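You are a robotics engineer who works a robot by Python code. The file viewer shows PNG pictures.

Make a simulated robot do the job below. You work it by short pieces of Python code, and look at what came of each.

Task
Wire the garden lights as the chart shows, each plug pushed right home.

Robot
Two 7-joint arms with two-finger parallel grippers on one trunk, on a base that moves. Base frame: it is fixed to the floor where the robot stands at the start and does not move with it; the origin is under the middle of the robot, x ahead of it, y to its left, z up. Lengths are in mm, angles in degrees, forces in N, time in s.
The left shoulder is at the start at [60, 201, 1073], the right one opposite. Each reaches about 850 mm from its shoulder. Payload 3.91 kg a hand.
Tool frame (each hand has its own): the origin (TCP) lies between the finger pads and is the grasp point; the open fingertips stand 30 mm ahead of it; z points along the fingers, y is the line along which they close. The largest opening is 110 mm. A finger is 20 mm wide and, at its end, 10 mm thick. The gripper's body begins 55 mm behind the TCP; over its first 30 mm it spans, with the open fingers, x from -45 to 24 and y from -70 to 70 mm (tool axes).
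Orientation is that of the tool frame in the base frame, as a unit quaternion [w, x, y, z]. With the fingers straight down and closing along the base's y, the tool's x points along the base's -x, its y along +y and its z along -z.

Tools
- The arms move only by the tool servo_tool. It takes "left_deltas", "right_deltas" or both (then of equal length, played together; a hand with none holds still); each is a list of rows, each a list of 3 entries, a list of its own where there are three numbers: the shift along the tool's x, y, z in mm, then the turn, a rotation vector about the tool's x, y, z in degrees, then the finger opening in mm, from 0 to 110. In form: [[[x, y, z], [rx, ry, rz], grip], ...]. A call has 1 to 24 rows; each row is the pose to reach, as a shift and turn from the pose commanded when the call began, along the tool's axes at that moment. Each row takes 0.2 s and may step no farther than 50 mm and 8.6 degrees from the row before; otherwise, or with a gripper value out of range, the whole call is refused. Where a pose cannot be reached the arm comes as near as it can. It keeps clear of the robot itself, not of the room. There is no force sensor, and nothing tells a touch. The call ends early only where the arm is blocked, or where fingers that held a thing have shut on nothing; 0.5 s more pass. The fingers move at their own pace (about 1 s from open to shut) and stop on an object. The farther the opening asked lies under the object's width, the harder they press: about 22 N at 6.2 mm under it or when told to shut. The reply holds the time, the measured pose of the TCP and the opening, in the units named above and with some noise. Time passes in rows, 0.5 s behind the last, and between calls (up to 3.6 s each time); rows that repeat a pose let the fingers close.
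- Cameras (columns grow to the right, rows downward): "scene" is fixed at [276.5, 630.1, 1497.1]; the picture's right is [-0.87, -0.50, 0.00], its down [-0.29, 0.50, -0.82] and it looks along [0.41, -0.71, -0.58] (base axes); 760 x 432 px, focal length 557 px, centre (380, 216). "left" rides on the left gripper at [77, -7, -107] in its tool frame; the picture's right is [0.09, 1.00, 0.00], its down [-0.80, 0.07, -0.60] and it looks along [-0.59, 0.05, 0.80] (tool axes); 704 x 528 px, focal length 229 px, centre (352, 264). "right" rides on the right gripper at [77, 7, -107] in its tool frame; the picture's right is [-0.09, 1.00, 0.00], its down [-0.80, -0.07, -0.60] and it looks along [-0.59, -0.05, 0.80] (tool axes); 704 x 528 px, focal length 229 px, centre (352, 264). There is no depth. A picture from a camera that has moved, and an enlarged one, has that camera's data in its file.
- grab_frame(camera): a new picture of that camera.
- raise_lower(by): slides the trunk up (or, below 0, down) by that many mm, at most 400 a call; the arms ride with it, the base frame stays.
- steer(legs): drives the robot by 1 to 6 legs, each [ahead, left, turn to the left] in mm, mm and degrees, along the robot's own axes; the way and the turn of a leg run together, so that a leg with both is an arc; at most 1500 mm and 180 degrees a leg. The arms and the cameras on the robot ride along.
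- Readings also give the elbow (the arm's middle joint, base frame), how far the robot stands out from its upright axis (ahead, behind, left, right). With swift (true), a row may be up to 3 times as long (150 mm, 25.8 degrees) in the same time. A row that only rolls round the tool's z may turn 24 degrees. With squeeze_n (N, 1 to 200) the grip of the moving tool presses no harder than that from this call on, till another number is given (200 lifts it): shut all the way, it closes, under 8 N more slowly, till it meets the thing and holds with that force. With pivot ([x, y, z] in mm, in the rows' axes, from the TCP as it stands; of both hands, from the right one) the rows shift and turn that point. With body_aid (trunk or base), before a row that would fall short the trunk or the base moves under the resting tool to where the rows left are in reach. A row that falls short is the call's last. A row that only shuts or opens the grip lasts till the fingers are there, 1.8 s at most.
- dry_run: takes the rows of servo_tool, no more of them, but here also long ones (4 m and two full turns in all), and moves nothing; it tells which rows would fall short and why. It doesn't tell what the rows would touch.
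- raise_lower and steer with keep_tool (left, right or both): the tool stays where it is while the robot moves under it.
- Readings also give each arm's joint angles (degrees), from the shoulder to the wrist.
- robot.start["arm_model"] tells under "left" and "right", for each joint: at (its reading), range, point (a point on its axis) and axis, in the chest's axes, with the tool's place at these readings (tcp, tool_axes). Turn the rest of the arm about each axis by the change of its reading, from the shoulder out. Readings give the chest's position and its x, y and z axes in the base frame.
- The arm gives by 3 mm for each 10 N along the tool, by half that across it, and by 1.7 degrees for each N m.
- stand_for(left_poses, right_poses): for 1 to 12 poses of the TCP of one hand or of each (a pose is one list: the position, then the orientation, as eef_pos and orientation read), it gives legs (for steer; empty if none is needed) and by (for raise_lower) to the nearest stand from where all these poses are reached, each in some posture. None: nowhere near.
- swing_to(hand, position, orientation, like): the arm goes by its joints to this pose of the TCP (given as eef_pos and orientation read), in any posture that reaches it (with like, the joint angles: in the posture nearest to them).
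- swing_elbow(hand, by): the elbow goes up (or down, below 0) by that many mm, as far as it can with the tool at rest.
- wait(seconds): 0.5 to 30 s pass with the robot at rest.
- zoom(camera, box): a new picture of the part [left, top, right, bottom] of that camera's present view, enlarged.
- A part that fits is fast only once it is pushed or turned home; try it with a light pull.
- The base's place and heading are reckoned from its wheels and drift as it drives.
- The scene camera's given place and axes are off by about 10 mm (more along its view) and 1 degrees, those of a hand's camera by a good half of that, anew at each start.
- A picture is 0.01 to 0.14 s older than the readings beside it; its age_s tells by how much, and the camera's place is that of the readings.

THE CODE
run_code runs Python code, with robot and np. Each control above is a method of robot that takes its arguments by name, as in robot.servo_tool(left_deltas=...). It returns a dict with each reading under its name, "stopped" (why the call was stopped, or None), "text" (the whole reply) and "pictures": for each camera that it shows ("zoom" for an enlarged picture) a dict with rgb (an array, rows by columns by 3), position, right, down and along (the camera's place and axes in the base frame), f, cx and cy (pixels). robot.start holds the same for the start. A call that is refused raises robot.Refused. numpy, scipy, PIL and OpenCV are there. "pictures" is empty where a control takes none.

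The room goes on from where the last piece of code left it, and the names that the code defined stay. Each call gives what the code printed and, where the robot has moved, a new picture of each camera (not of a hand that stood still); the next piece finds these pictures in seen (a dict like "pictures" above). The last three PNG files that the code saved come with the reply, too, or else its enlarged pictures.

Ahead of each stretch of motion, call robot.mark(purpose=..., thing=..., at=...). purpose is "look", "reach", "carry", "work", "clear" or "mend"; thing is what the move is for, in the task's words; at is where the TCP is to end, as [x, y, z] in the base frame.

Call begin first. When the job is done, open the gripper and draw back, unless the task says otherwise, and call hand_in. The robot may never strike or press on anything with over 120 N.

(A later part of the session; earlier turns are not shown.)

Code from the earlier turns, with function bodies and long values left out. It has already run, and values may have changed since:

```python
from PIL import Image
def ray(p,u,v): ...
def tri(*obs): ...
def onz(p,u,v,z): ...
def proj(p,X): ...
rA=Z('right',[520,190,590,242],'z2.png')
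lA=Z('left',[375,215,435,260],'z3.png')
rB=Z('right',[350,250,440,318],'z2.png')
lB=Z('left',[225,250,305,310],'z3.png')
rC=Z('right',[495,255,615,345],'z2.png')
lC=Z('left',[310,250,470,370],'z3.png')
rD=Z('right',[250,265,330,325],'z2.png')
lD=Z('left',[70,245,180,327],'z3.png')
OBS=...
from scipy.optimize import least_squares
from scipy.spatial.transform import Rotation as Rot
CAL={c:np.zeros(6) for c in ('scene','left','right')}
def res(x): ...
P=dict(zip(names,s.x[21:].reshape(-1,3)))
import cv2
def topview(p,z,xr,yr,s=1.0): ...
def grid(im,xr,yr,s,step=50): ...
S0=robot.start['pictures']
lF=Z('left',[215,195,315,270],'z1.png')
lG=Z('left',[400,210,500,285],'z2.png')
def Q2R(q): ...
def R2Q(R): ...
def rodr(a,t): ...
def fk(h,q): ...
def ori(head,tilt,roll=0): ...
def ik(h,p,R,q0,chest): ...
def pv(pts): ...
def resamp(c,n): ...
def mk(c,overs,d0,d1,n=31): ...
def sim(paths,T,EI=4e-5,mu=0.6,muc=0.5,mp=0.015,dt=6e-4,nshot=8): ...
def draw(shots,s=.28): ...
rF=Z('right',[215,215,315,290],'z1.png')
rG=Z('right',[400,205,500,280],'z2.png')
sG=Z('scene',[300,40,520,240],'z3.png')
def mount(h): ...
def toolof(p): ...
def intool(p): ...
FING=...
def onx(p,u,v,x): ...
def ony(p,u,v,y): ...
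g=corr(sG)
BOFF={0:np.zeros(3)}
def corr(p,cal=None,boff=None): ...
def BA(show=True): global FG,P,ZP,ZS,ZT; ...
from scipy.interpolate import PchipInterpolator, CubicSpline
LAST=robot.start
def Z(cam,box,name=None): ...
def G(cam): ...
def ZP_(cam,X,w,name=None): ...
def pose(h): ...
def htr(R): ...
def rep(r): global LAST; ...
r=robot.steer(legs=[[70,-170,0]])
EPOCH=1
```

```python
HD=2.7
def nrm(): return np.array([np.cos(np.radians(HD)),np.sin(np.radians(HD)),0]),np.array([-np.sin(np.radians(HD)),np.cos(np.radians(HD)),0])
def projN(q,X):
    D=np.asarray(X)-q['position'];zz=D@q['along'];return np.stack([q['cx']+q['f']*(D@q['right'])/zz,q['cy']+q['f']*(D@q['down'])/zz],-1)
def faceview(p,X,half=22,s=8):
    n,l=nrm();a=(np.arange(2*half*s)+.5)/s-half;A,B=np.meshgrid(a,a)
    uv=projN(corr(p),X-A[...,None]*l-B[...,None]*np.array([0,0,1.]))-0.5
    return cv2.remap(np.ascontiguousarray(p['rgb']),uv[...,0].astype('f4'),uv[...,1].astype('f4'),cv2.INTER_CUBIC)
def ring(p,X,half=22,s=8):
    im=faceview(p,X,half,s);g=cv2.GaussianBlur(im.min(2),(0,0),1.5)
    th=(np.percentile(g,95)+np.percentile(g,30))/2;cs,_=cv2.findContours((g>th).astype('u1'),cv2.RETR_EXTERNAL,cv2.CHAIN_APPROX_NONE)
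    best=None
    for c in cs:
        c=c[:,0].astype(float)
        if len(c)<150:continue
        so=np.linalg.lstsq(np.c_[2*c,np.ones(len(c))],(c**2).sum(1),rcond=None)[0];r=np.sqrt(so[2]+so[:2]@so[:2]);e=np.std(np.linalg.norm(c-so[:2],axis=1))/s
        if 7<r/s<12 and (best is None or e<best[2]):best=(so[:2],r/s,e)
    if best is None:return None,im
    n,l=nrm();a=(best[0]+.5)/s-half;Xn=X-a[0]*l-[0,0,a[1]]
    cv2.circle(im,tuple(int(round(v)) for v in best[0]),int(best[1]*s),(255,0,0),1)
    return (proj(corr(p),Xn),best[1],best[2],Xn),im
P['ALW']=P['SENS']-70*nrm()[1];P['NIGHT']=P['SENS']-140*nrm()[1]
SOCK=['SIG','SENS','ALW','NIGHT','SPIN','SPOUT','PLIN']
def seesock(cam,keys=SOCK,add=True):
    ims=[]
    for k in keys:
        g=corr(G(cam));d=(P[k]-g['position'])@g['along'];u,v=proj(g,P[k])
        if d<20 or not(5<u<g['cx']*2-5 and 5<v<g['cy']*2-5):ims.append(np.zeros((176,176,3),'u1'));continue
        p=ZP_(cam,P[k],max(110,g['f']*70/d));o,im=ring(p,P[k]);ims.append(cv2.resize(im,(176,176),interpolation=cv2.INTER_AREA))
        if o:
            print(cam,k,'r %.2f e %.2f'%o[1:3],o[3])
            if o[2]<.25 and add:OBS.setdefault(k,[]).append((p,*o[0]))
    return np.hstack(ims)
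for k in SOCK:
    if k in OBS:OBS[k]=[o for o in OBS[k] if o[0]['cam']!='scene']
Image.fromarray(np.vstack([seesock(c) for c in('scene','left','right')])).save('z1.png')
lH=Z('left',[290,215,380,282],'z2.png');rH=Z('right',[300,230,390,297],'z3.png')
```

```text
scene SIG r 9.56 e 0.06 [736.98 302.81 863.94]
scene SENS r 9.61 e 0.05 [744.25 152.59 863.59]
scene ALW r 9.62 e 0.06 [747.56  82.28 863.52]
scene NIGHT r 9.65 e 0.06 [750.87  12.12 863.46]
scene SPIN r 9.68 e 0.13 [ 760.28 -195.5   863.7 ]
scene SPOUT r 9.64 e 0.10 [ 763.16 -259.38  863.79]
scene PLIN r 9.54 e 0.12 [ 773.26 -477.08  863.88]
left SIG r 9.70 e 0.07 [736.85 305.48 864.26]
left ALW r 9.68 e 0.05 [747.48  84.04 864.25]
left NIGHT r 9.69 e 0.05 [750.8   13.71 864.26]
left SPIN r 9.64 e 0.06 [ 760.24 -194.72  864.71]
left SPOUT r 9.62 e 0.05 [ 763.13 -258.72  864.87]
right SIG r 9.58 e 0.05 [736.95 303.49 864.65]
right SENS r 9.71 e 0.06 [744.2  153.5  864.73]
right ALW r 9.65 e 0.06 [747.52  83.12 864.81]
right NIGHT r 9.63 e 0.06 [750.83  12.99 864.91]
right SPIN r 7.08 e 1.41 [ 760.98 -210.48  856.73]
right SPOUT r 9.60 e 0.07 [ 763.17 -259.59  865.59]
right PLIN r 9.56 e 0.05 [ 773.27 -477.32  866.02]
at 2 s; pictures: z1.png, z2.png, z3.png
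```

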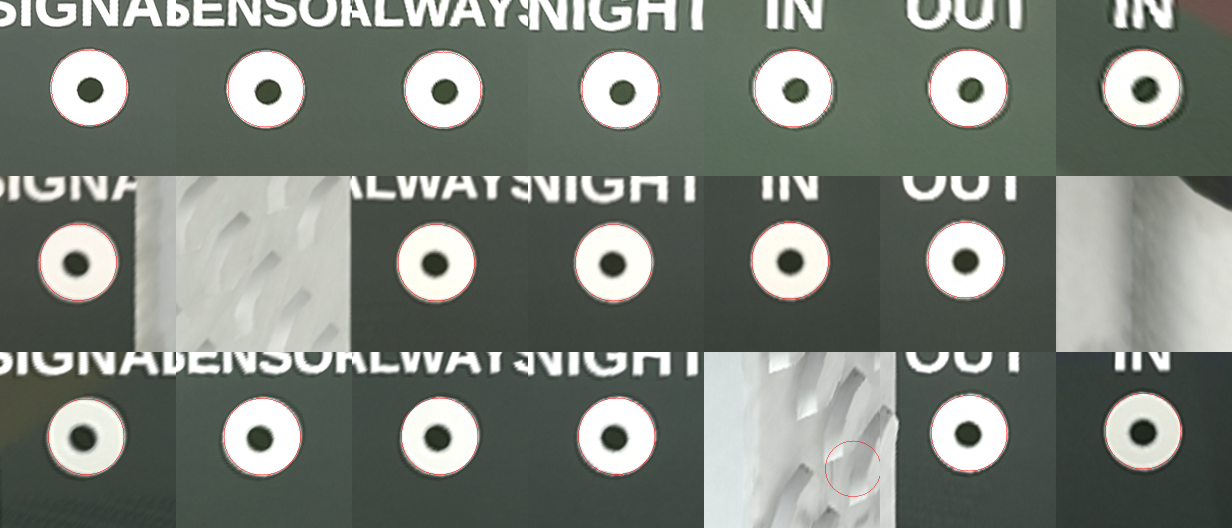

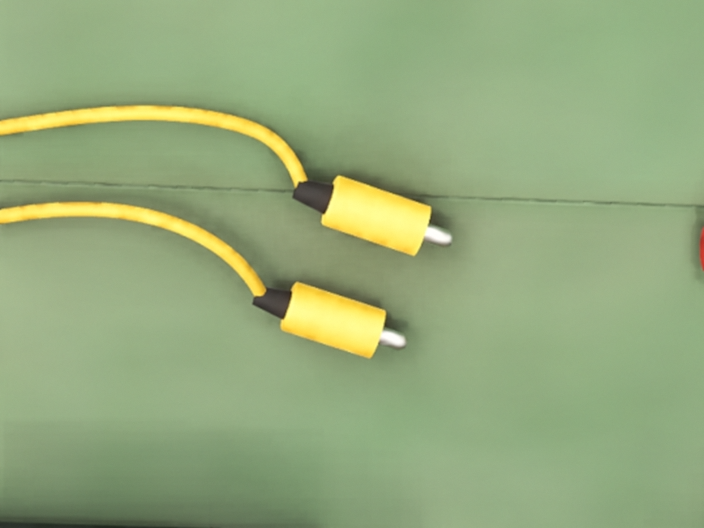

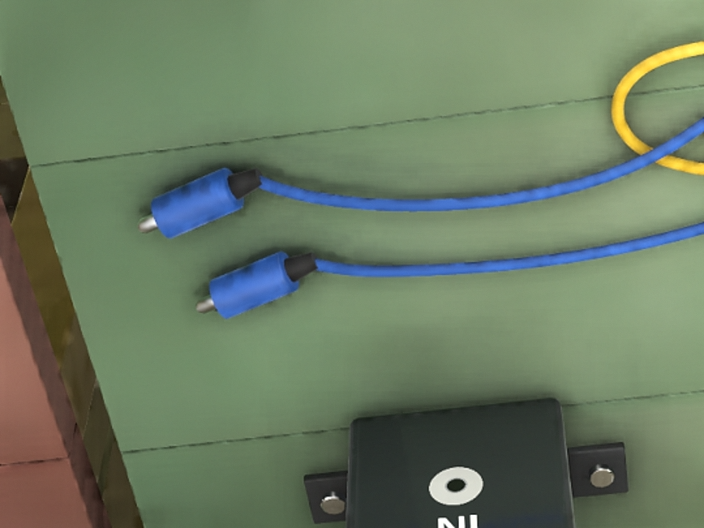

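```python
OBS['Y1tip'].append((lH,406,342));OBS['Y2tip'].append((lH,452,240));OBS['Y1tail'].append((lH,255,296));OBS['Y2tail'].append((lH,296,189))
OBS['B1tail'].append((rH,315,263));OBS['B2tail'].append((rH,259,178))
BA()
for k,u,v in(('B1tip',197,309),('B2tip',139,228)):P[k]=onz(corr(rH),u,v,ZP)
PL={}
for k in('Y1','Y2','B1','B2','R1','R2'):
    d=P[k+'tip']-P[k+'tail'];PL[k]=((P[k+'tip']+P[k+'tail'])/2,np.degrees(np.arctan2(d[1],d[0])));print(k,PL[k],np.linalg.norm(d))
c=[onz(corr(lH),u,v,ZP) for u,v in[(296,282),(386,311),(371,358),(281,328),(288,305),(379,334)]]
d=(P['Y1tip']-P['Y1tail']);d/=np.linalg.norm(d);print([round((x-P['Y1tail'])@d,1) for x in c])
def rows_for(h,way,n,grip0=None,ease=True,start=None):
    """way: list of (pos,(head,tilt,roll),grip); smooth spline from the present pose"""
    p0,R0=pose(h) if start is None else start
    g0=GRIP[h] if grip0 is None else grip0
    K=np.array([np.r_[p0,htr(R0),g0]]+[np.r_[p,(list(a)+[0])[:3],g] for p,a,g in way])
    d=np.maximum(np.linalg.norm(np.diff(K[:,:3],axis=0),axis=1)/50,np.linalg.norm(np.diff(K[:,3:6],axis=0),axis=1)/8.6)+1e-6
    s=np.r_[0,np.cumsum(d)];s/=s[-1];f=PchipInterpolator(s,K)
    w=np.ones(n)
    if ease is True:ease=(1,1)
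    if ease and n>=4:
        if ease[0]:w[0]=.4;w[1]=.8
        if ease[1]:w[-1]=.35;w[-2]=.75
    t=np.cumsum(w)/w.sum();out=[]
    for k in f(np.minimum(t,1)):
        out.append([(R0.T@(k[:3]-p0)).tolist(),np.degrees(Rot.from_matrix(R0.T@ori(*k[3:6])).as_rotvec()).tolist(),float(np.clip(k[6],0,110))])
    return out
def steps(rows):
    p=np.array([[0,0,0]]+[r[0] for r in rows]);R=Rot.from_rotvec(np.radians([[0,0,0]]+[r[1] for r in rows]))
    return round(np.linalg.norm(np.diff(p,axis=0),axis=1).max(),1),round(np.degrees((R[:-1].inv()*R[1:]).magnitude()).max(),1)
GRIP={'left':110,'right':110}
def go(left=None,right=None,**kw):
    a={}
    if left:a['left_deltas']=left
    if right:a['right_deltas']=right
    r=robot.servo_tool(**a,**kw)
    if left:GRIP['left']=left[-1][2]
    if right:GRIP['right']=right[-1][2]
    rep(r);return r
def hv(hd):return np.array([np.cos(np.radians(hd)),np.sin(np.radians(hd)),0])
UP=np.array([0,0,1.])
def gpose(c,hd):return c-15*hv(hd)+24.5*UP
gY=gpose(*PL['Y1']);gB=gpose(*PL['B2']);print(gY,gB)
L=rows_for('left',[(gY+[-25,0,140],(PL['Y1'][1]-8,27),32),(gY+55*UP,(PL['Y1'][1],30),30)],15)
R_=rows_for('right',[(gB+[-25,0,150],(PL['B2'][1]+8,27),32),(gB+55*UP,(PL['B2'][1],30),30)],15)
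print(steps(L),steps(R_));print(robot.dry_run(left_deltas=L,right_deltas=R_)['text'])
```

```text
cost 14.650467160891251 343
scene [ 2.23 -5.02  4.09  0.82  0.16 -0.13] [3.65 3.64 3.75 0.18 0.19 0.25]
left [ 0.29 -0.69  5.29  0.5   0.01 -0.22] [0.29 0.77 1.47 0.26 0.09 0.08]
right [ 2.66 -6.68 -3.04 -0.57 -0.17  0.06] [0.27 0.68 1.54 0.22 0.08 0.08]
z [824.17 866.75 828.78] [2.59 2.37 2.26] fg [ 9.91  0.92 29.96] boff [ 0.39 -1.2   0.09] dp max 0.30072044514670543
R1tip [545.65 209.14 828.83] [1.88 1.75 2.3 ] [0.3, 0.2, 0.1]
R2tip [511.18 191.82 828.79] [1.79 1.67 2.29] [0.2, 0.1, 0.2]
R1tail [566.91 167.26 828.73] [1.9  1.63 2.3 ] [0.3, 0.3, 0.3]
R2tail [531.99 149.65 828.7 ] [1.81 1.55 2.29] [0.5, 0.5, 0.2]
Y1tip [ 678.42 -142.02  828.8 ] [2.13 0.95 2.31] [0.3, 0.3, 0.1, 0.4]
Y2tip [ 641.61 -131.23  828.75] [1.99 0.93 2.3 ] [0.3, 0.2, 0.1, 0.2]
Y1tail [ 665.94 -187.56  828.74] [2.11 0.96 2.31] [0.5, 0.3, 0.3]
Y2tail [ 628.66 -176.62  828.75] [1.98 0.94 2.31] [0.8, 0.4, 0.4]
B1tail [ 699.29 -519.96  828.88] [2.27 1.1  2.31] [1.2, 0.8, 0.6, 0.4]
B2tail [ 662.51 -534.16  828.82] [2.14 1.11 2.3 ] [0.7, 0.7, 0.3, 0.5]
SPIN [ 759.86 -195.38  866.75] [2.02 0.8  2.37] [0.2, 0.1, 0.1]
SPOUT [ 763.01 -259.34  866.72] [2.01 0.72 2.37] [0.3, 0.1, 0.1, 0.3]
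PLIN [ 773.7  -476.95  866.74] [2.1  0.8  2.37] [0.6, 0.3, 0.1, 0.3]
SIG [735.38 301.06 866.75] [2.16 2.11 2.38] [0.5, 0.4, 0.1, 0.5, 0.3]
SENS [742.85 151.67 866.75] [2.09 1.64 2.38] [0.3, 0.0, 0.3]
ALW [746.31  81.8  866.76] [2.06 1.43 2.37] [0.1, 0.2, 0.2]
NIGHT [749.74  11.97 866.76] [2.03 1.23 2.37] [0.1, 0.2, 0.2]
Y1 (array([ 672.18, -164.79,  828.77]), np.float64(74.6760437544787)) 47.22231197630677
Y2 (array([ 635.13, -153.92,  828.75]), np.float64(74.08051302386858)) 47.19628108739727
B1 (array([ 707.63, -542.08,  828.83]), np.float64(-69.35044201605854)) 47.291203327717575
B2 (array([ 670.85, -556.26,  828.8 ]), np.float64(-69.32047423000155)) 47.24084753955113
R1 (array([556.28, 188.2 , 828.78]), np.float64(116.91923145418514)) 46.96915548073762
R2 (array([521.59, 170.73, 828.74]), np.float64(116.26431043353718)) 47.02698912070926
[np.float64(9.8), np.float64(37.7), np.float64(39.0), np.float64(10.4), np.float64(10.0), np.float64(38.4)]
[ 668.22 -179.25  853.27] [ 665.55 -542.22  853.3 ]
(np.float64(36.2), np.float64(8.1)) (np.float64(36.7), np.float64(8.0))
every row is in reach
at 2 s; pictures: scene
```

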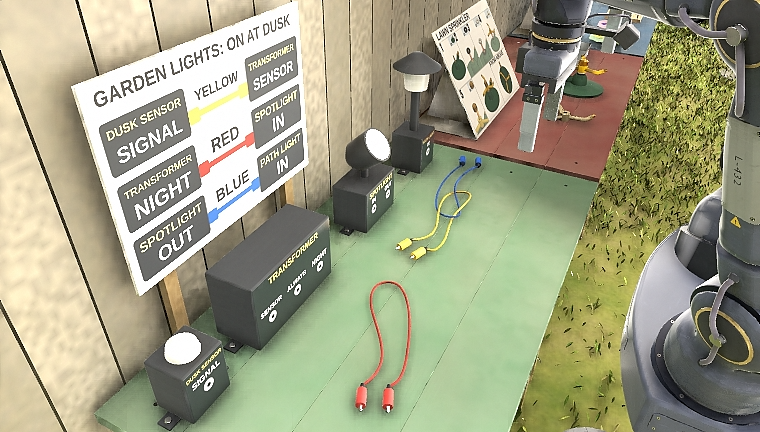

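```python
robot.mark(purpose='reach',thing='yellow plug and blue plug',at=gY.tolist())
r=go(L,R_)
print(gY+55*UP,gB+55*UP)
lI=ZP_('left',PL['Y1'][0]+12*UP,150,'z1.png');rI=ZP_('right',PL['B2'][0]+12*UP,150,'z2.png')
Image.fromarray(np.vstack([seesock(c) for c in('left','right')])).save('z3.png')
```

```text
t 6.1 stopped: None chest [75.2, -178.8, 1072.0]
left [ 667.2 -179.1  909.4] cam-derived [ 668.04 -178.55  909.68] [74.57 29.74 -0.23] w 30.1 q [-36.4, 75.1, -16.6, 50.8, -30.9, 75.7, 116.0]
right [ 660.2 -542.1  910.5] cam-derived [ 661.95 -541.21  909.31] [-69.15  30.09   0.27] w 30.8 q [5.1, 46.8, -2.1, 81.3, -62.4, 51.4, 102.1]
[ 668.22 -179.25  908.27] [ 665.55 -542.22  908.3 ]
left SENS r 9.35 e 3.00 [742.42 160.93 883.17]
left ALW r 9.50 e 0.66 [746.22  83.69 865.04]
left NIGHT r 10.26 e 1.36 [749.72  12.36 865.75]
left SPIN r 9.63 e 0.06 [ 759.84 -195.04  863.84]
left SPOUT r 9.58 e 0.04 [ 763.02 -259.46  863.4 ]
right PLIN r 9.56 e 0.04 [ 773.72 -477.42  862.6 ]
at 6 s; pictures: scene, right, left, z1.png, z2.png, z3.png
```

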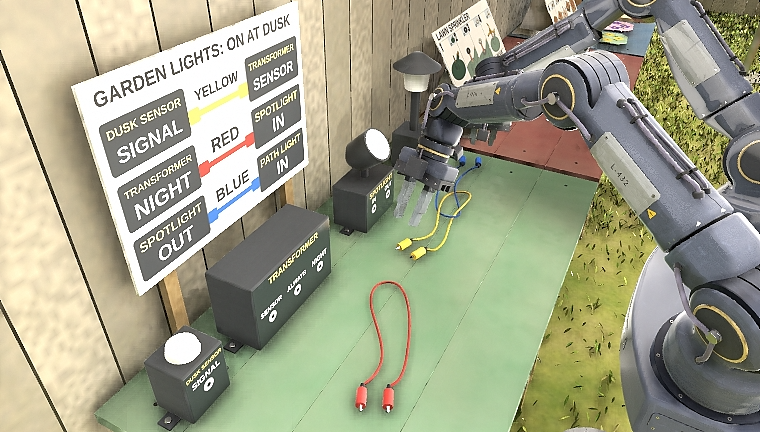

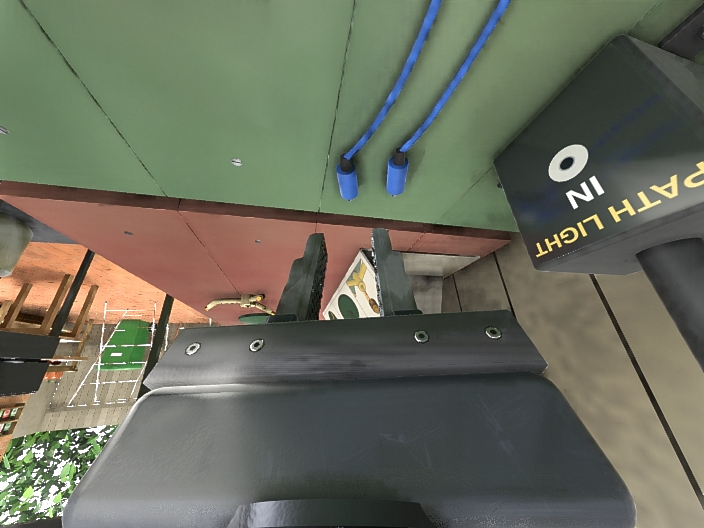

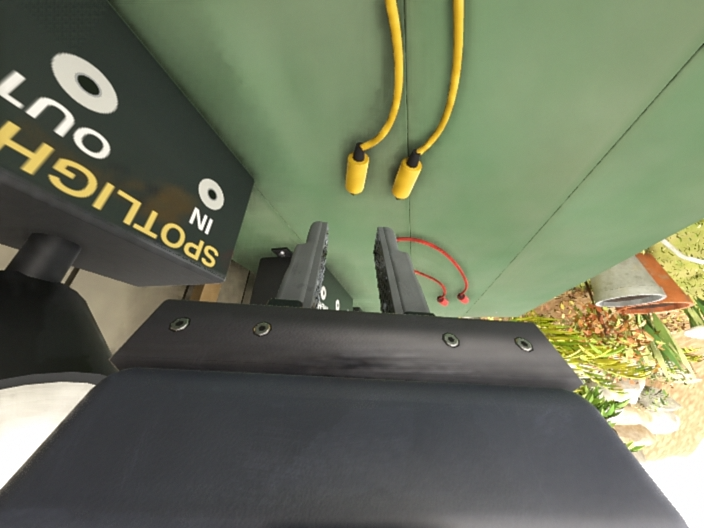

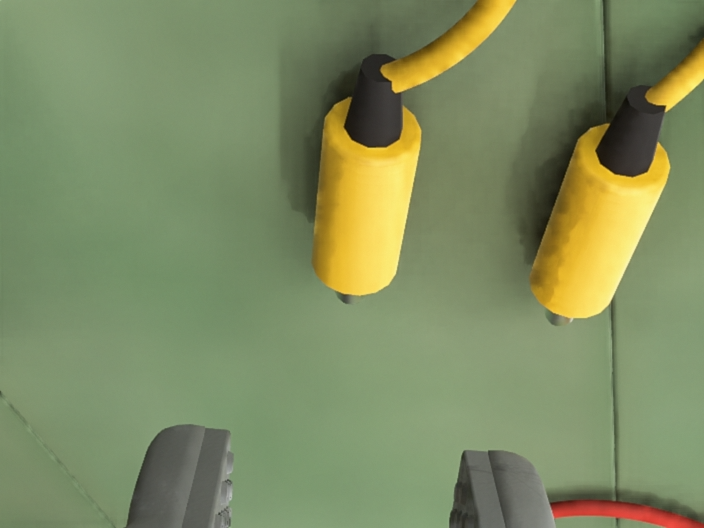

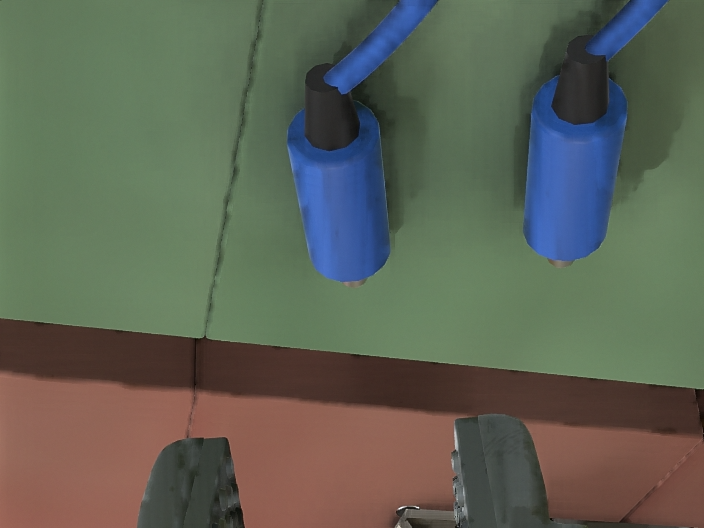

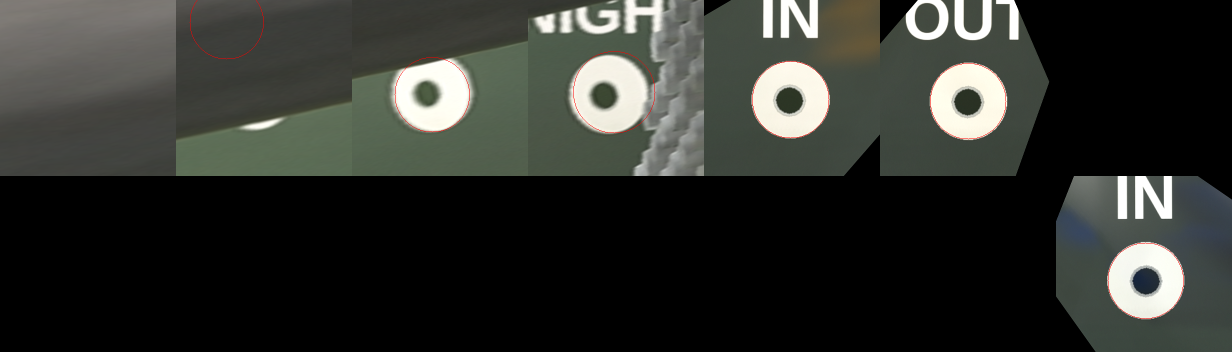

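```python
OBS['Y1tail'].append((lI,380,67));OBS['Y2tail'].append((lI,646,99));OBS['B2tail'].append((rI,325,77));OBS['B1tail'].append((rI,587,49))
FING+=[(lI,231,430,1,-1,30.1),(lI,464,450,1,1,30.1),(rI,228,437,1,-1,30.5),(rI,455,419,1,1,30.5)]
BA()
def plugdraw(p,c,d,q=None,rb=8.5):
    q=corr(p) if q is None else q;im=np.ascontiguousarray(p['rgb']).copy();d=d/np.linalg.norm(d)
    a=np.cross(d,[0.1,0.2,1]);a/=np.linalg.norm(a);b=np.cross(d,a);t=np.linspace(0,2*np.pi,40)
    for s_,r_ in((-23.5,3),(-13.5,4.8),(-13.5,rb),(14.5,rb),(23.5,2)):
        uv=projN(q,c+s_*d+r_*(np.outer(np.cos(t),a)+np.outer(np.sin(t),b)))-.5
        cv2.polylines(im,[(uv*16).astype('i4')],True,(255,0,255),1,cv2.LINE_AA,4)
    return im
for k,p,u,v in(('Y1',lI,380,67),('B2',rI,325,77)):
    t=onz(corr(p),u,v,ZP);PL[k]=(t+23.5*hv(PL[k][1]),PL[k][1]);print(k,t,PL[k])
Image.fromarray(plugdraw(lI,PL['Y1'][0],hv(PL['Y1'][1]))).save('z1.png');Image.fromarray(plugdraw(rI,PL['B2'][0],hv(PL['B2'][1]))).save('z2.png')
```

```text
cost 18.867498403671572 382
scene [ 0.88 -3.79  3.91  0.75  0.27 -0.18] [3.33 3.28 2.83 0.17 0.16 0.21]
left [ 0.22 -0.09  5.8   0.8   0.02 -0.16] [0.2  0.32 0.42 0.07 0.06 0.06]
right [ 2.73 -5.93 -2.46 -0.27 -0.22  0.09] [0.17 0.31 0.44 0.06 0.04 0.05]
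z [821.31 864.03 826.4 ] [0.99 0.62 0.72] fg [ 9.84  0.82 30.07] boff [ 0.46 -0.97  0.09] dp max 0.38976979601164496
R1tip [544.92 209.86 826.48] [0.99 1.16 0.85] [0.4, 0.3, 0.1]
R2tip [510.42 192.58 826.46] [0.95 1.13 0.85] [0.3, 0.3, 0.3]
R1tail [566.15 167.85 826.37] [0.99 1.09 0.85] [0.3, 0.2, 0.2]
R2tail [531.21 150.27 826.35] [0.94 1.06 0.85] [0.4, 0.4, 0.1]
Y1tip [ 677.26 -142.03  826.4 ] [0.92 0.72 0.84] [0.3, 0.4, 0.2, 0.4]
Y2tip [ 640.51 -131.21  826.37] [0.86 0.7  0.84] [0.2, 0.3, 0.2, 0.3]
Y1tail [ 664.72 -187.66  826.33] [0.63 0.64 0.79] [0.7, 0.3, 0.5, 0.2]
Y2tail [ 627.59 -176.69  826.34] [0.58 0.64 0.77] [1.0, 0.4, 0.5, 0.2]
B1tail [ 697.28 -519.89  826.49] [0.76 0.72 0.83] [1.3, 0.6, 0.4, 0.8, 1.0]
B2tail [ 660.86 -534.11  826.41] [0.65 0.73 0.81] [0.8, 0.5, 0.1, 0.7, 0.8]
SPIN [ 758.92 -195.53  864.04] [0.65 0.48 0.6 ] [0.4, 0.0, 0.1, 0.2]
SPOUT [ 761.96 -259.52  864.01] [0.71 0.37 0.64] [0.6, 0.1, 0.1, 0.4, 0.1]
PLIN [ 772.33 -477.23  864.  ] [0.8  0.4  0.63] [0.6, 0.3, 0.1, 0.6, 0.3]
SIG [734.93 301.58 864.05] [0.96 1.2  0.65] [0.6, 0.5, 0.1, 0.7, 0.4]
SENS [742.26 151.94 864.03] [0.88 0.95 0.64] [0.4, 0.0, 0.4]
ALW [745.66  82.03 864.05] [0.82 0.8  0.64] [0.2, 0.2, 0.3]
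NIGHT [749.01  12.09 864.05] [0.79 0.7  0.64] [0.2, 0.1, 0.3]
Y1 [ 664.81 -187.73  826.4 ] (array([ 671.02, -165.07,  826.4 ]), np.float64(74.6760437544787))
B2 [ 660.49 -533.38  826.4 ] (array([ 668.78, -555.37,  826.4 ]), np.float64(-69.32047423000155))
at 6 s; pictures: z1.png, z2.png
```

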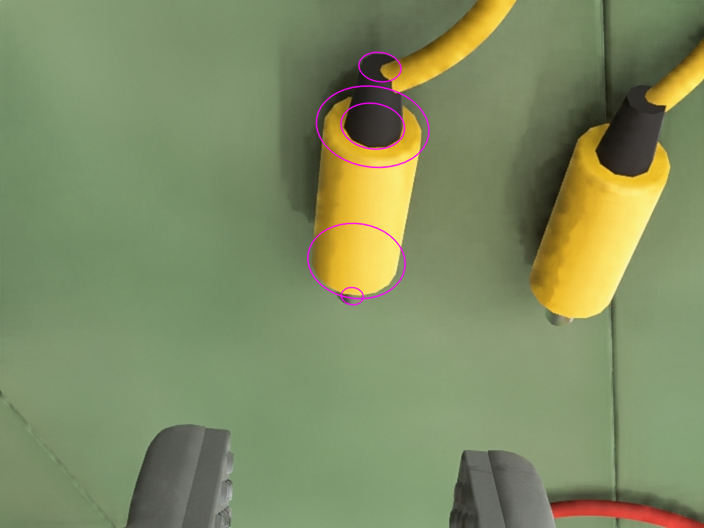

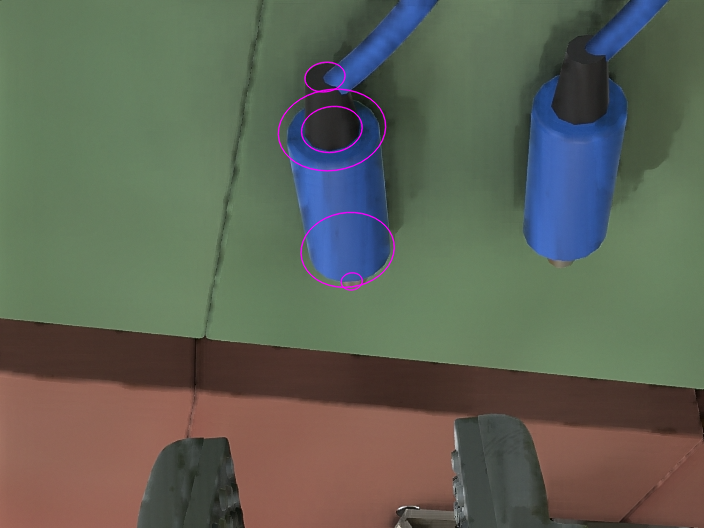

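```python
def gpose(c,hd):return c-13.5*hv(hd)+24.5*UP
gY=gpose(*PL['Y1']);gB=gpose(*PL['B2']);print(gY,gB)
robot.mark(purpose='reach',thing='yellow plug and blue plug',at=gY.tolist())
L=rows_for('left',[(gY+25*UP,(PL['Y1'][1],30),30),(gY,(PL['Y1'][1],30),30)],5)
R_=rows_for('right',[(gB+25*UP,(PL['B2'][1],30),30),(gB,(PL['B2'][1],30),30)],5)
r=go(L,R_)
lJ=ZP_('left',PL['Y1'][0],117);rJ=ZP_('right',PL['B2'][0],117)
Image.fromarray(plugdraw(lJ,PL['Y1'][0],hv(PL['Y1'][1]),rb=7.5)).save('z1.png');Image.fromarray(plugdraw(rJ,PL['B2'][0],hv(PL['B2'][1]),rb=7.5)).save('z2.png')
```

```text
[ 667.45 -178.09  850.9 ] [ 664.02 -542.74  850.9 ]
t 7.5 stopped: None chest [75.0, -178.7, 1072.1]
left [ 665.8 -179.3  851.5] cam-derived [ 667.63 -178.88  850.89] [74.67 30.3   0.26] w 30.1 q [-35.0, 81.4, -17.2, 49.6, -30.9, 71.6, 118.3]
right [ 665.2 -543.   851. ] cam-derived [ 666.25 -543.2   851.04] [-69.58  30.09  -0.13] w 30.8 q [5.8, 54.2, -4.8, 79.3, -64.7, 46.7, 106.5]
at 7 s; pictures: scene, right, left, z1.png, z2.png
```

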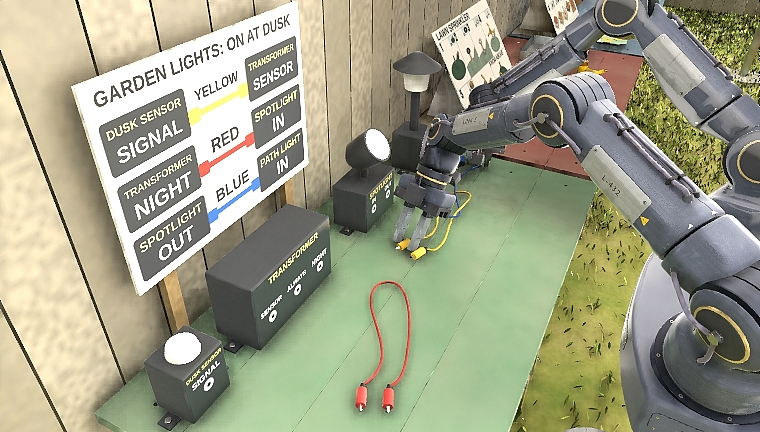

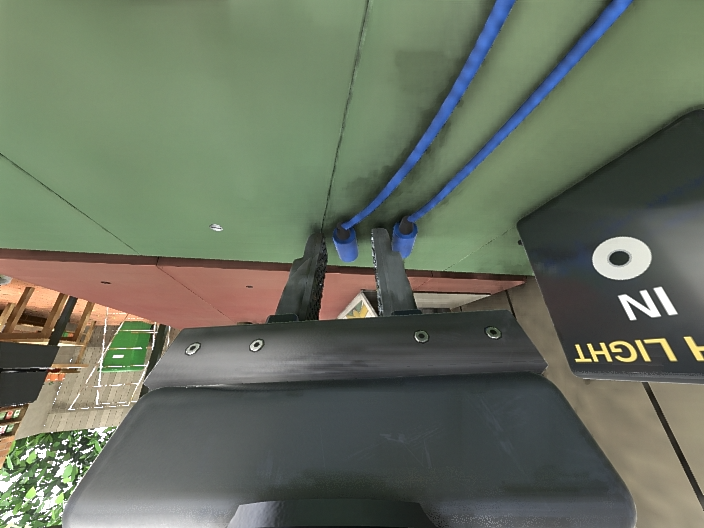

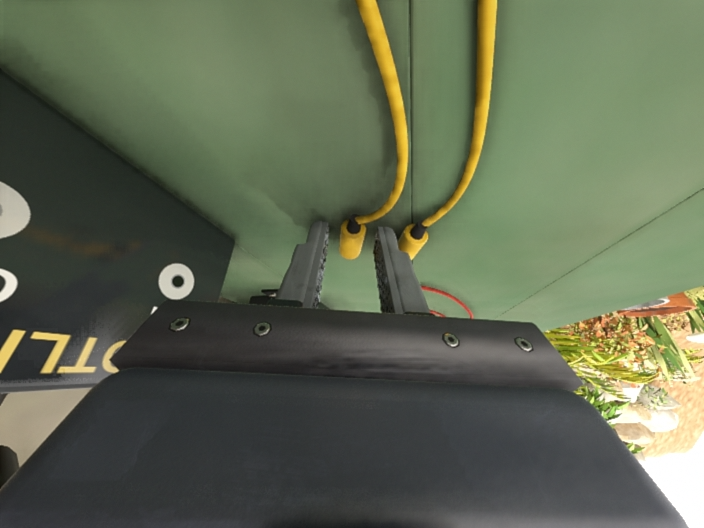

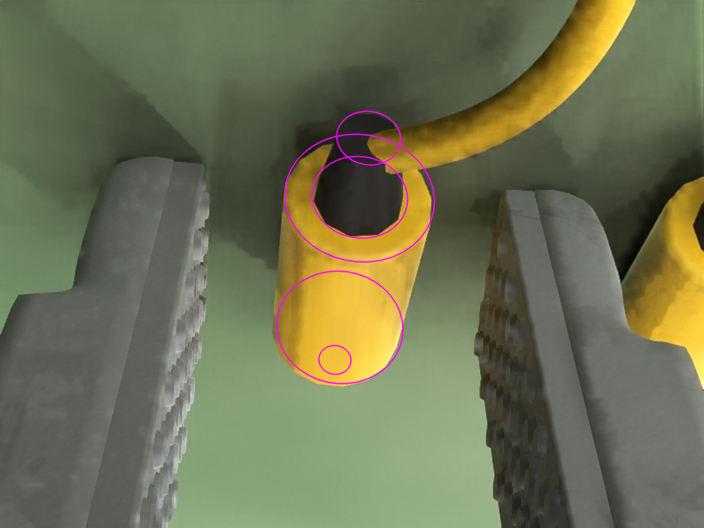

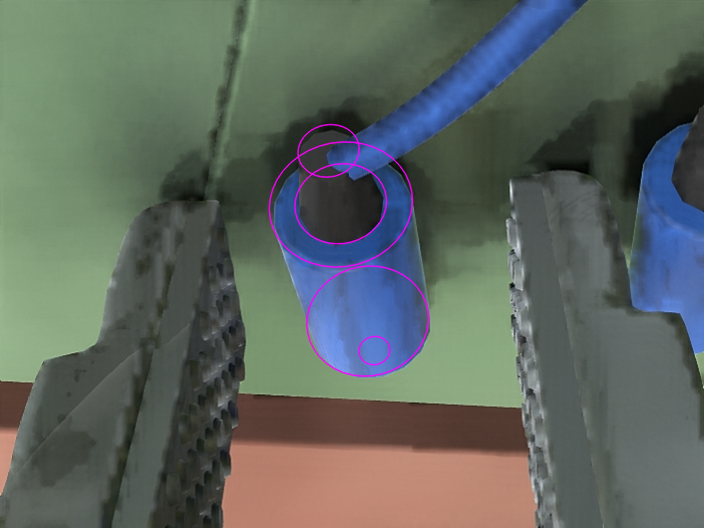

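```python
r=go([[[0,0,0],[0,0,0],22],[[0,0,0],[0,0,0],0]],[[[0,-1.8,0],[0,0,0],22],[[0,-1.8,0],[0,0,0],0]])
lJ=ZP_('left',PL['Y1'][0],117);rJ=ZP_('right',PL['B2'][0],117)
Image.fromarray(plugdraw(lJ,PL['Y1'][0],hv(PL['Y1'][1]),rb=7.5)).save('z1.png');Image.fromarray(plugdraw(rJ,PL['B2'][0],hv(PL['B2'][1]),rb=7.5)).save('z2.png')
s_=ZP_('scene',PL['Y1'][0]+15*UP,126,'z3.png')
```

```text
t 8.2 stopped: None chest [75.2, -178.9, 1071.9]
left [ 667.2 -180.3  851.9] cam-derived [ 668.   -179.73  850.16] [74.55 30.49 -0.06] w 13.9 q [-35.1, 81.5, -17.4, 49.4, -31.0, 71.6, 118.5]
right [ 663.3 -543.3  852.6] cam-derived [ 664.21 -543.37  850.98] [-69.59  29.91  -0.18] w 13.8 q [6.8, 53.8, -3.4, 79.7, -65.9, 47.3, 107.0]
at 8 s; pictures: scene, right, left, z1.png, z2.png, z3.png
```

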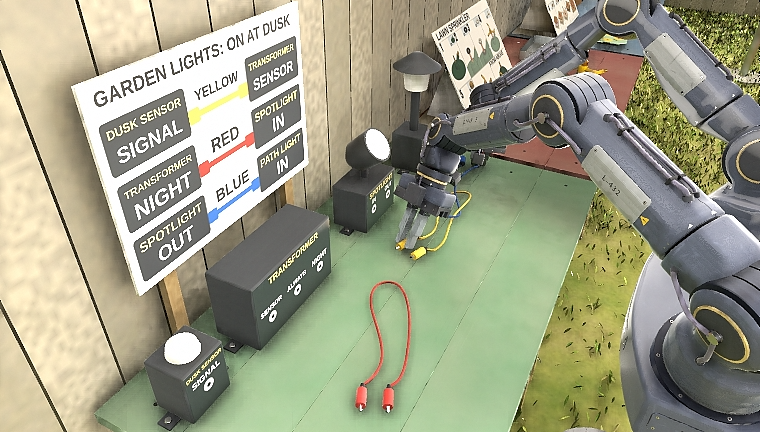

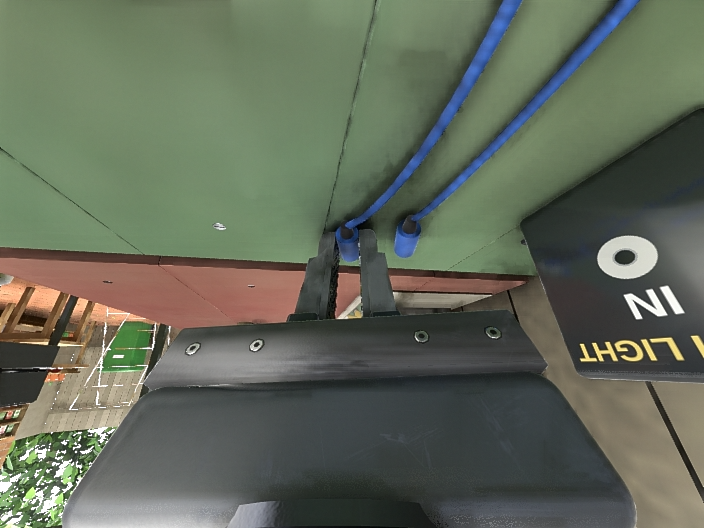

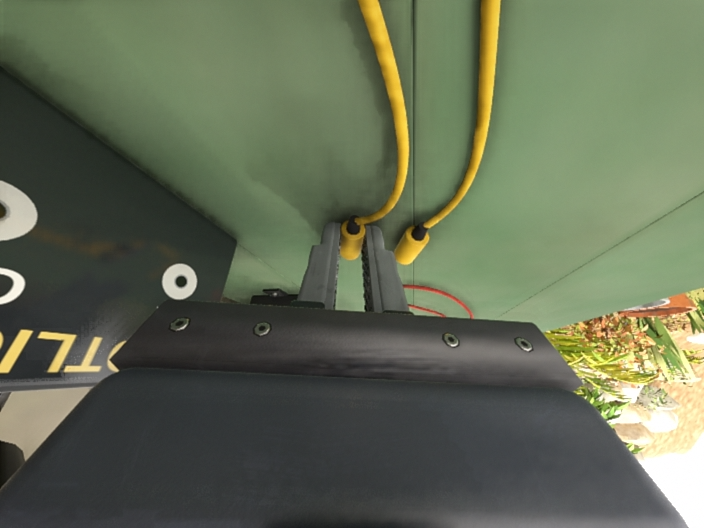

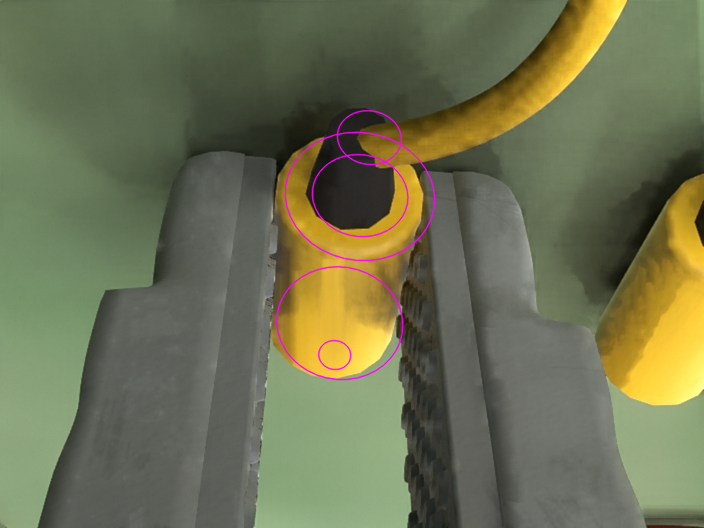

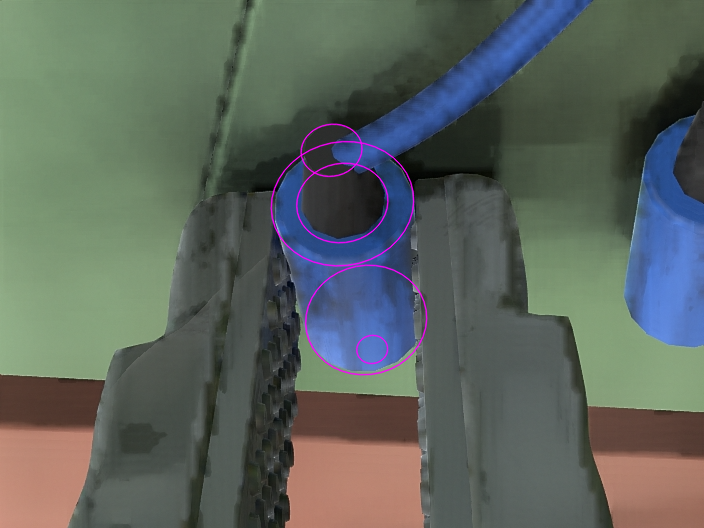

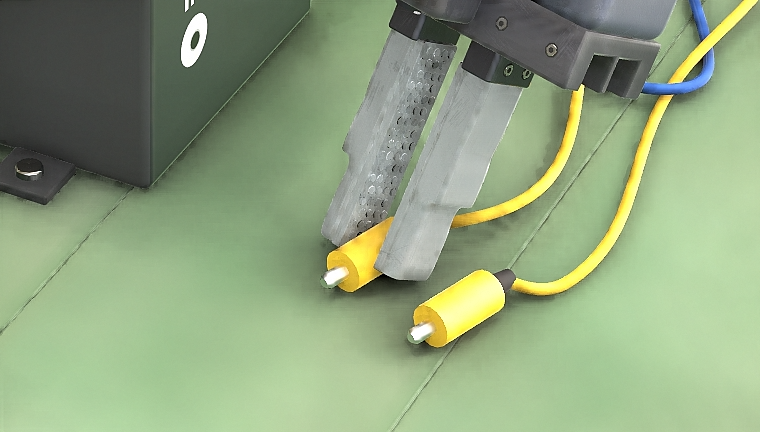

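```python
L=rows_for('left',[([660,-182,910],(73,30),0),([600,-205,1080],(55,35),0),([565,-215,1220],(40,40),0)],16)
R_=rows_for('right',[([656,-537,915],(-68,30),0),([598,-505,1100],(-50,35),0),([565,-495,1250],(-35,40),0)],16)
print(steps(L),steps(R_));t=robot.dry_run(left_deltas=L,right_deltas=R_)['text'];print(t)
if t.startswith('every'):
    robot.mark(purpose='carry',thing='yellow and blue leads, lifted to unwind them',at=[565,-215,1220])
    r=go(L,R_)
    s_=Z('scene',[300,30,680,260],'z1.png')
```

```text
(np.float64(27.4), np.float64(3.4)) (np.float64(29.3), np.float64(3.3))
every row is in reach
t 12.0 stopped: None chest [73.4, -180.6, 1072.8]
left [ 564.9 -212.4 1221.6] cam-derived [ 564.54 -212.72 1219.24] [40.4  39.69 -0.1 ] w 13.9 q [-57.4, 41.3, -12.5, 63.4, -45.2, 89.1, 87.9]
right [ 564.9 -493.9 1248.4] cam-derived [ 566.14 -494.39 1248.03] [-34.96  39.9   -0.2 ] w 13.8 q [-5.6, 3.6, 8.7, 88.3, -51.7, 68.0, 54.4]
at 14 s; pictures: scene, right, left, z1.png
```

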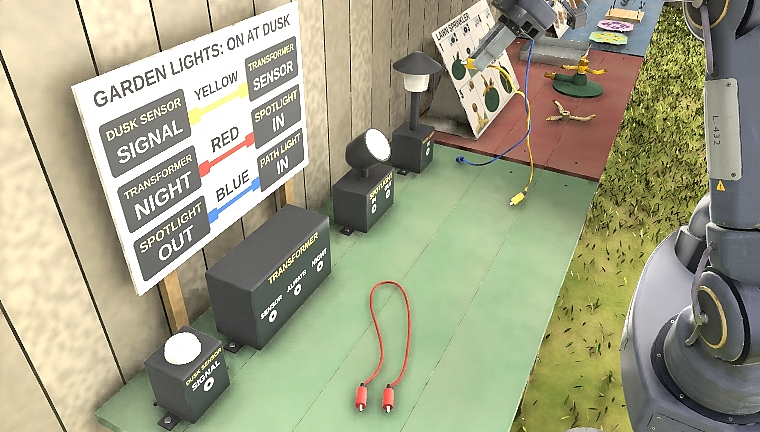

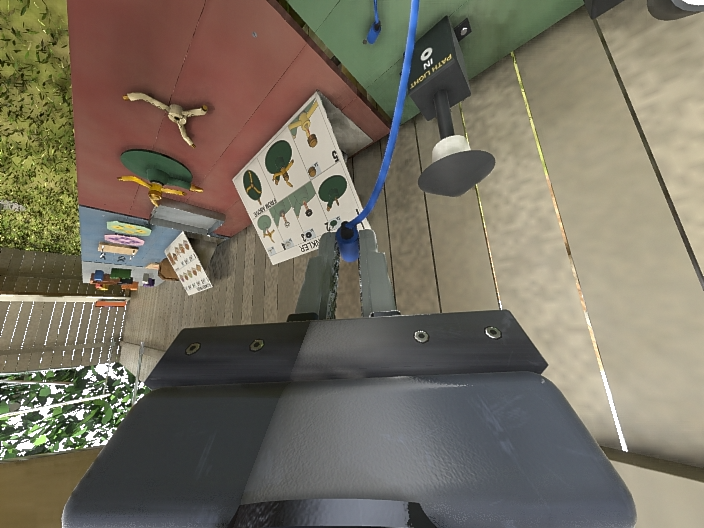

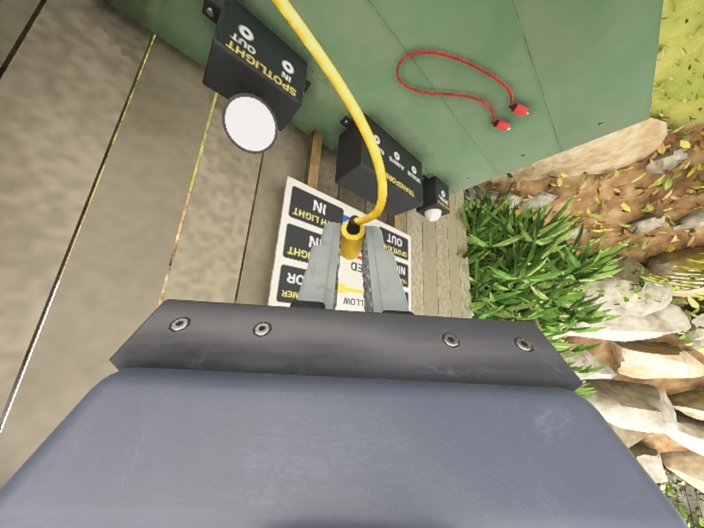

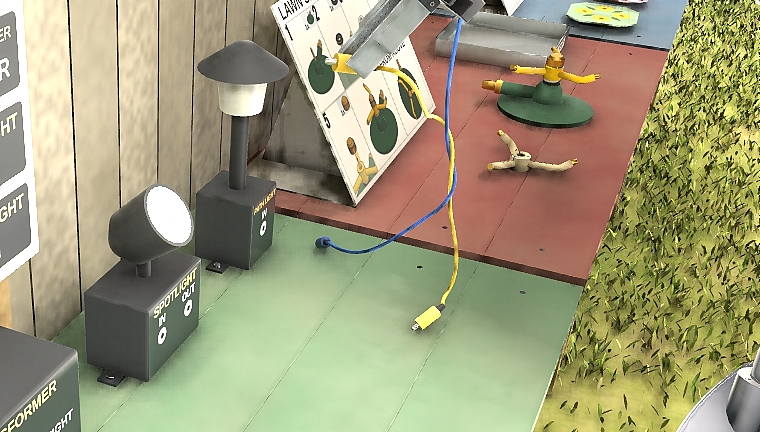

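```python
L=rows_for('left',[([563,-200,1330],(32,43),0),([555,-110,1410],(22,45),0)],16)
R_=rows_for('right',[([563,-495,1375],(-27,44),0),([555,-510,1445],(-20,48),0)],16)
print(steps(L),steps(R_));t=robot.dry_run(left_deltas=L,right_deltas=R_)['text'];print(t)
if t.startswith('every'):
    robot.mark(purpose='carry',thing='yellow and blue leads, lifted to unwind them',at=[555,-110,1410])
    r=go(L,R_)
    s_=Z('scene',[330,0,710,230],'z1.png')
```

```text
(np.float64(18.7), np.float64(1.4)) (np.float64(14.1), np.float64(1.7))
every row is in reach
t 20.7 stopped: None chest [73.1, -180.3, 1072.8]
left [ 556.9 -111.4 1412.5] cam-derived [ 558.05 -110.74 1411.86] [22.05 44.68  0.01] w 13.9 q [-55.6, 26.5, -11.3, 47.2, -49.3, 94.8, 49.9]
right [ 552.6 -512.6 1446.6] cam-derived [ 553.44 -512.23 1447.12] [-19.76  48.31   0.22] w 13.8 q [-9.3, 5.5, 13.0, 51.1, -45.3, 83.7, 20.9]
at 22 s; pictures: scene, right, left, z1.png
```

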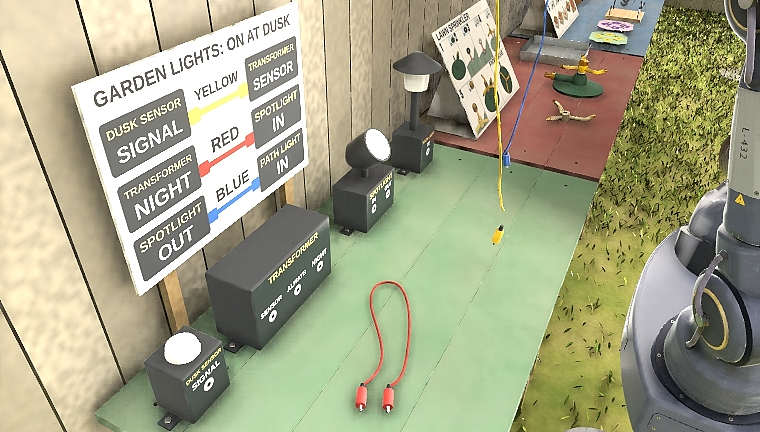

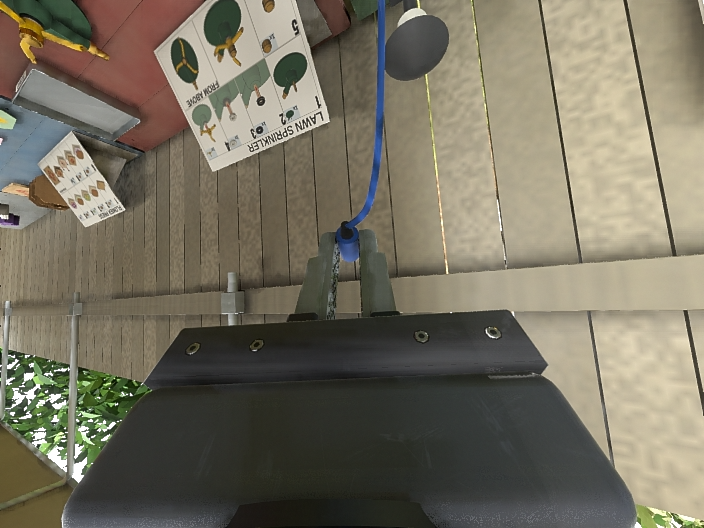

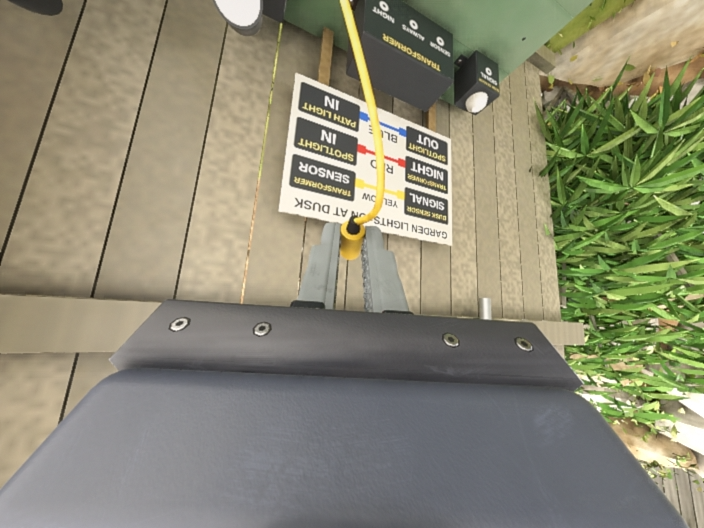

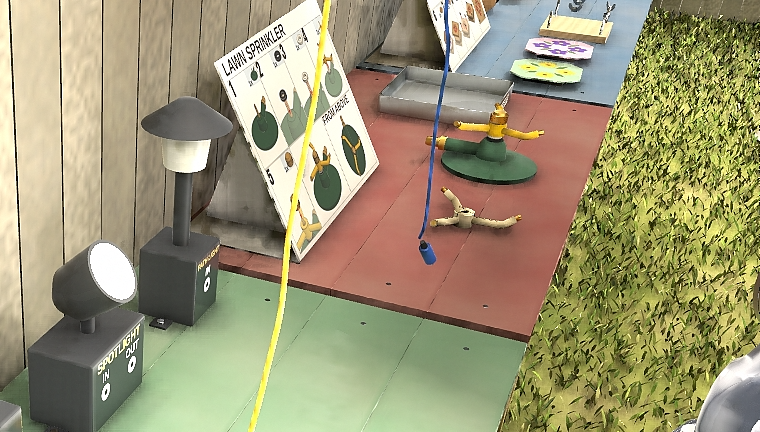

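```python
fr=[]
for i in range(10):
    g=G('scene');fr.append(g['rgb'][0:330,380:620]);print(g['age_s'],end=' ')
Image.fromarray(np.vstack([np.hstack(fr[:5]),np.hstack(fr[5:])])).save('z1.png')
lK=Z('left',[293,198,410,286]);rK=Z('right',[290,200,407,288])
Image.fromarray(np.hstack([lK['rgb'],rK['rgb']])).save('z2.png')
```

```text
0.035 0.049 0.042 0.032 0.025 0.029 0.032 0.035 0.029 0.019
at 32 s; pictures: z1.png, z2.png
```

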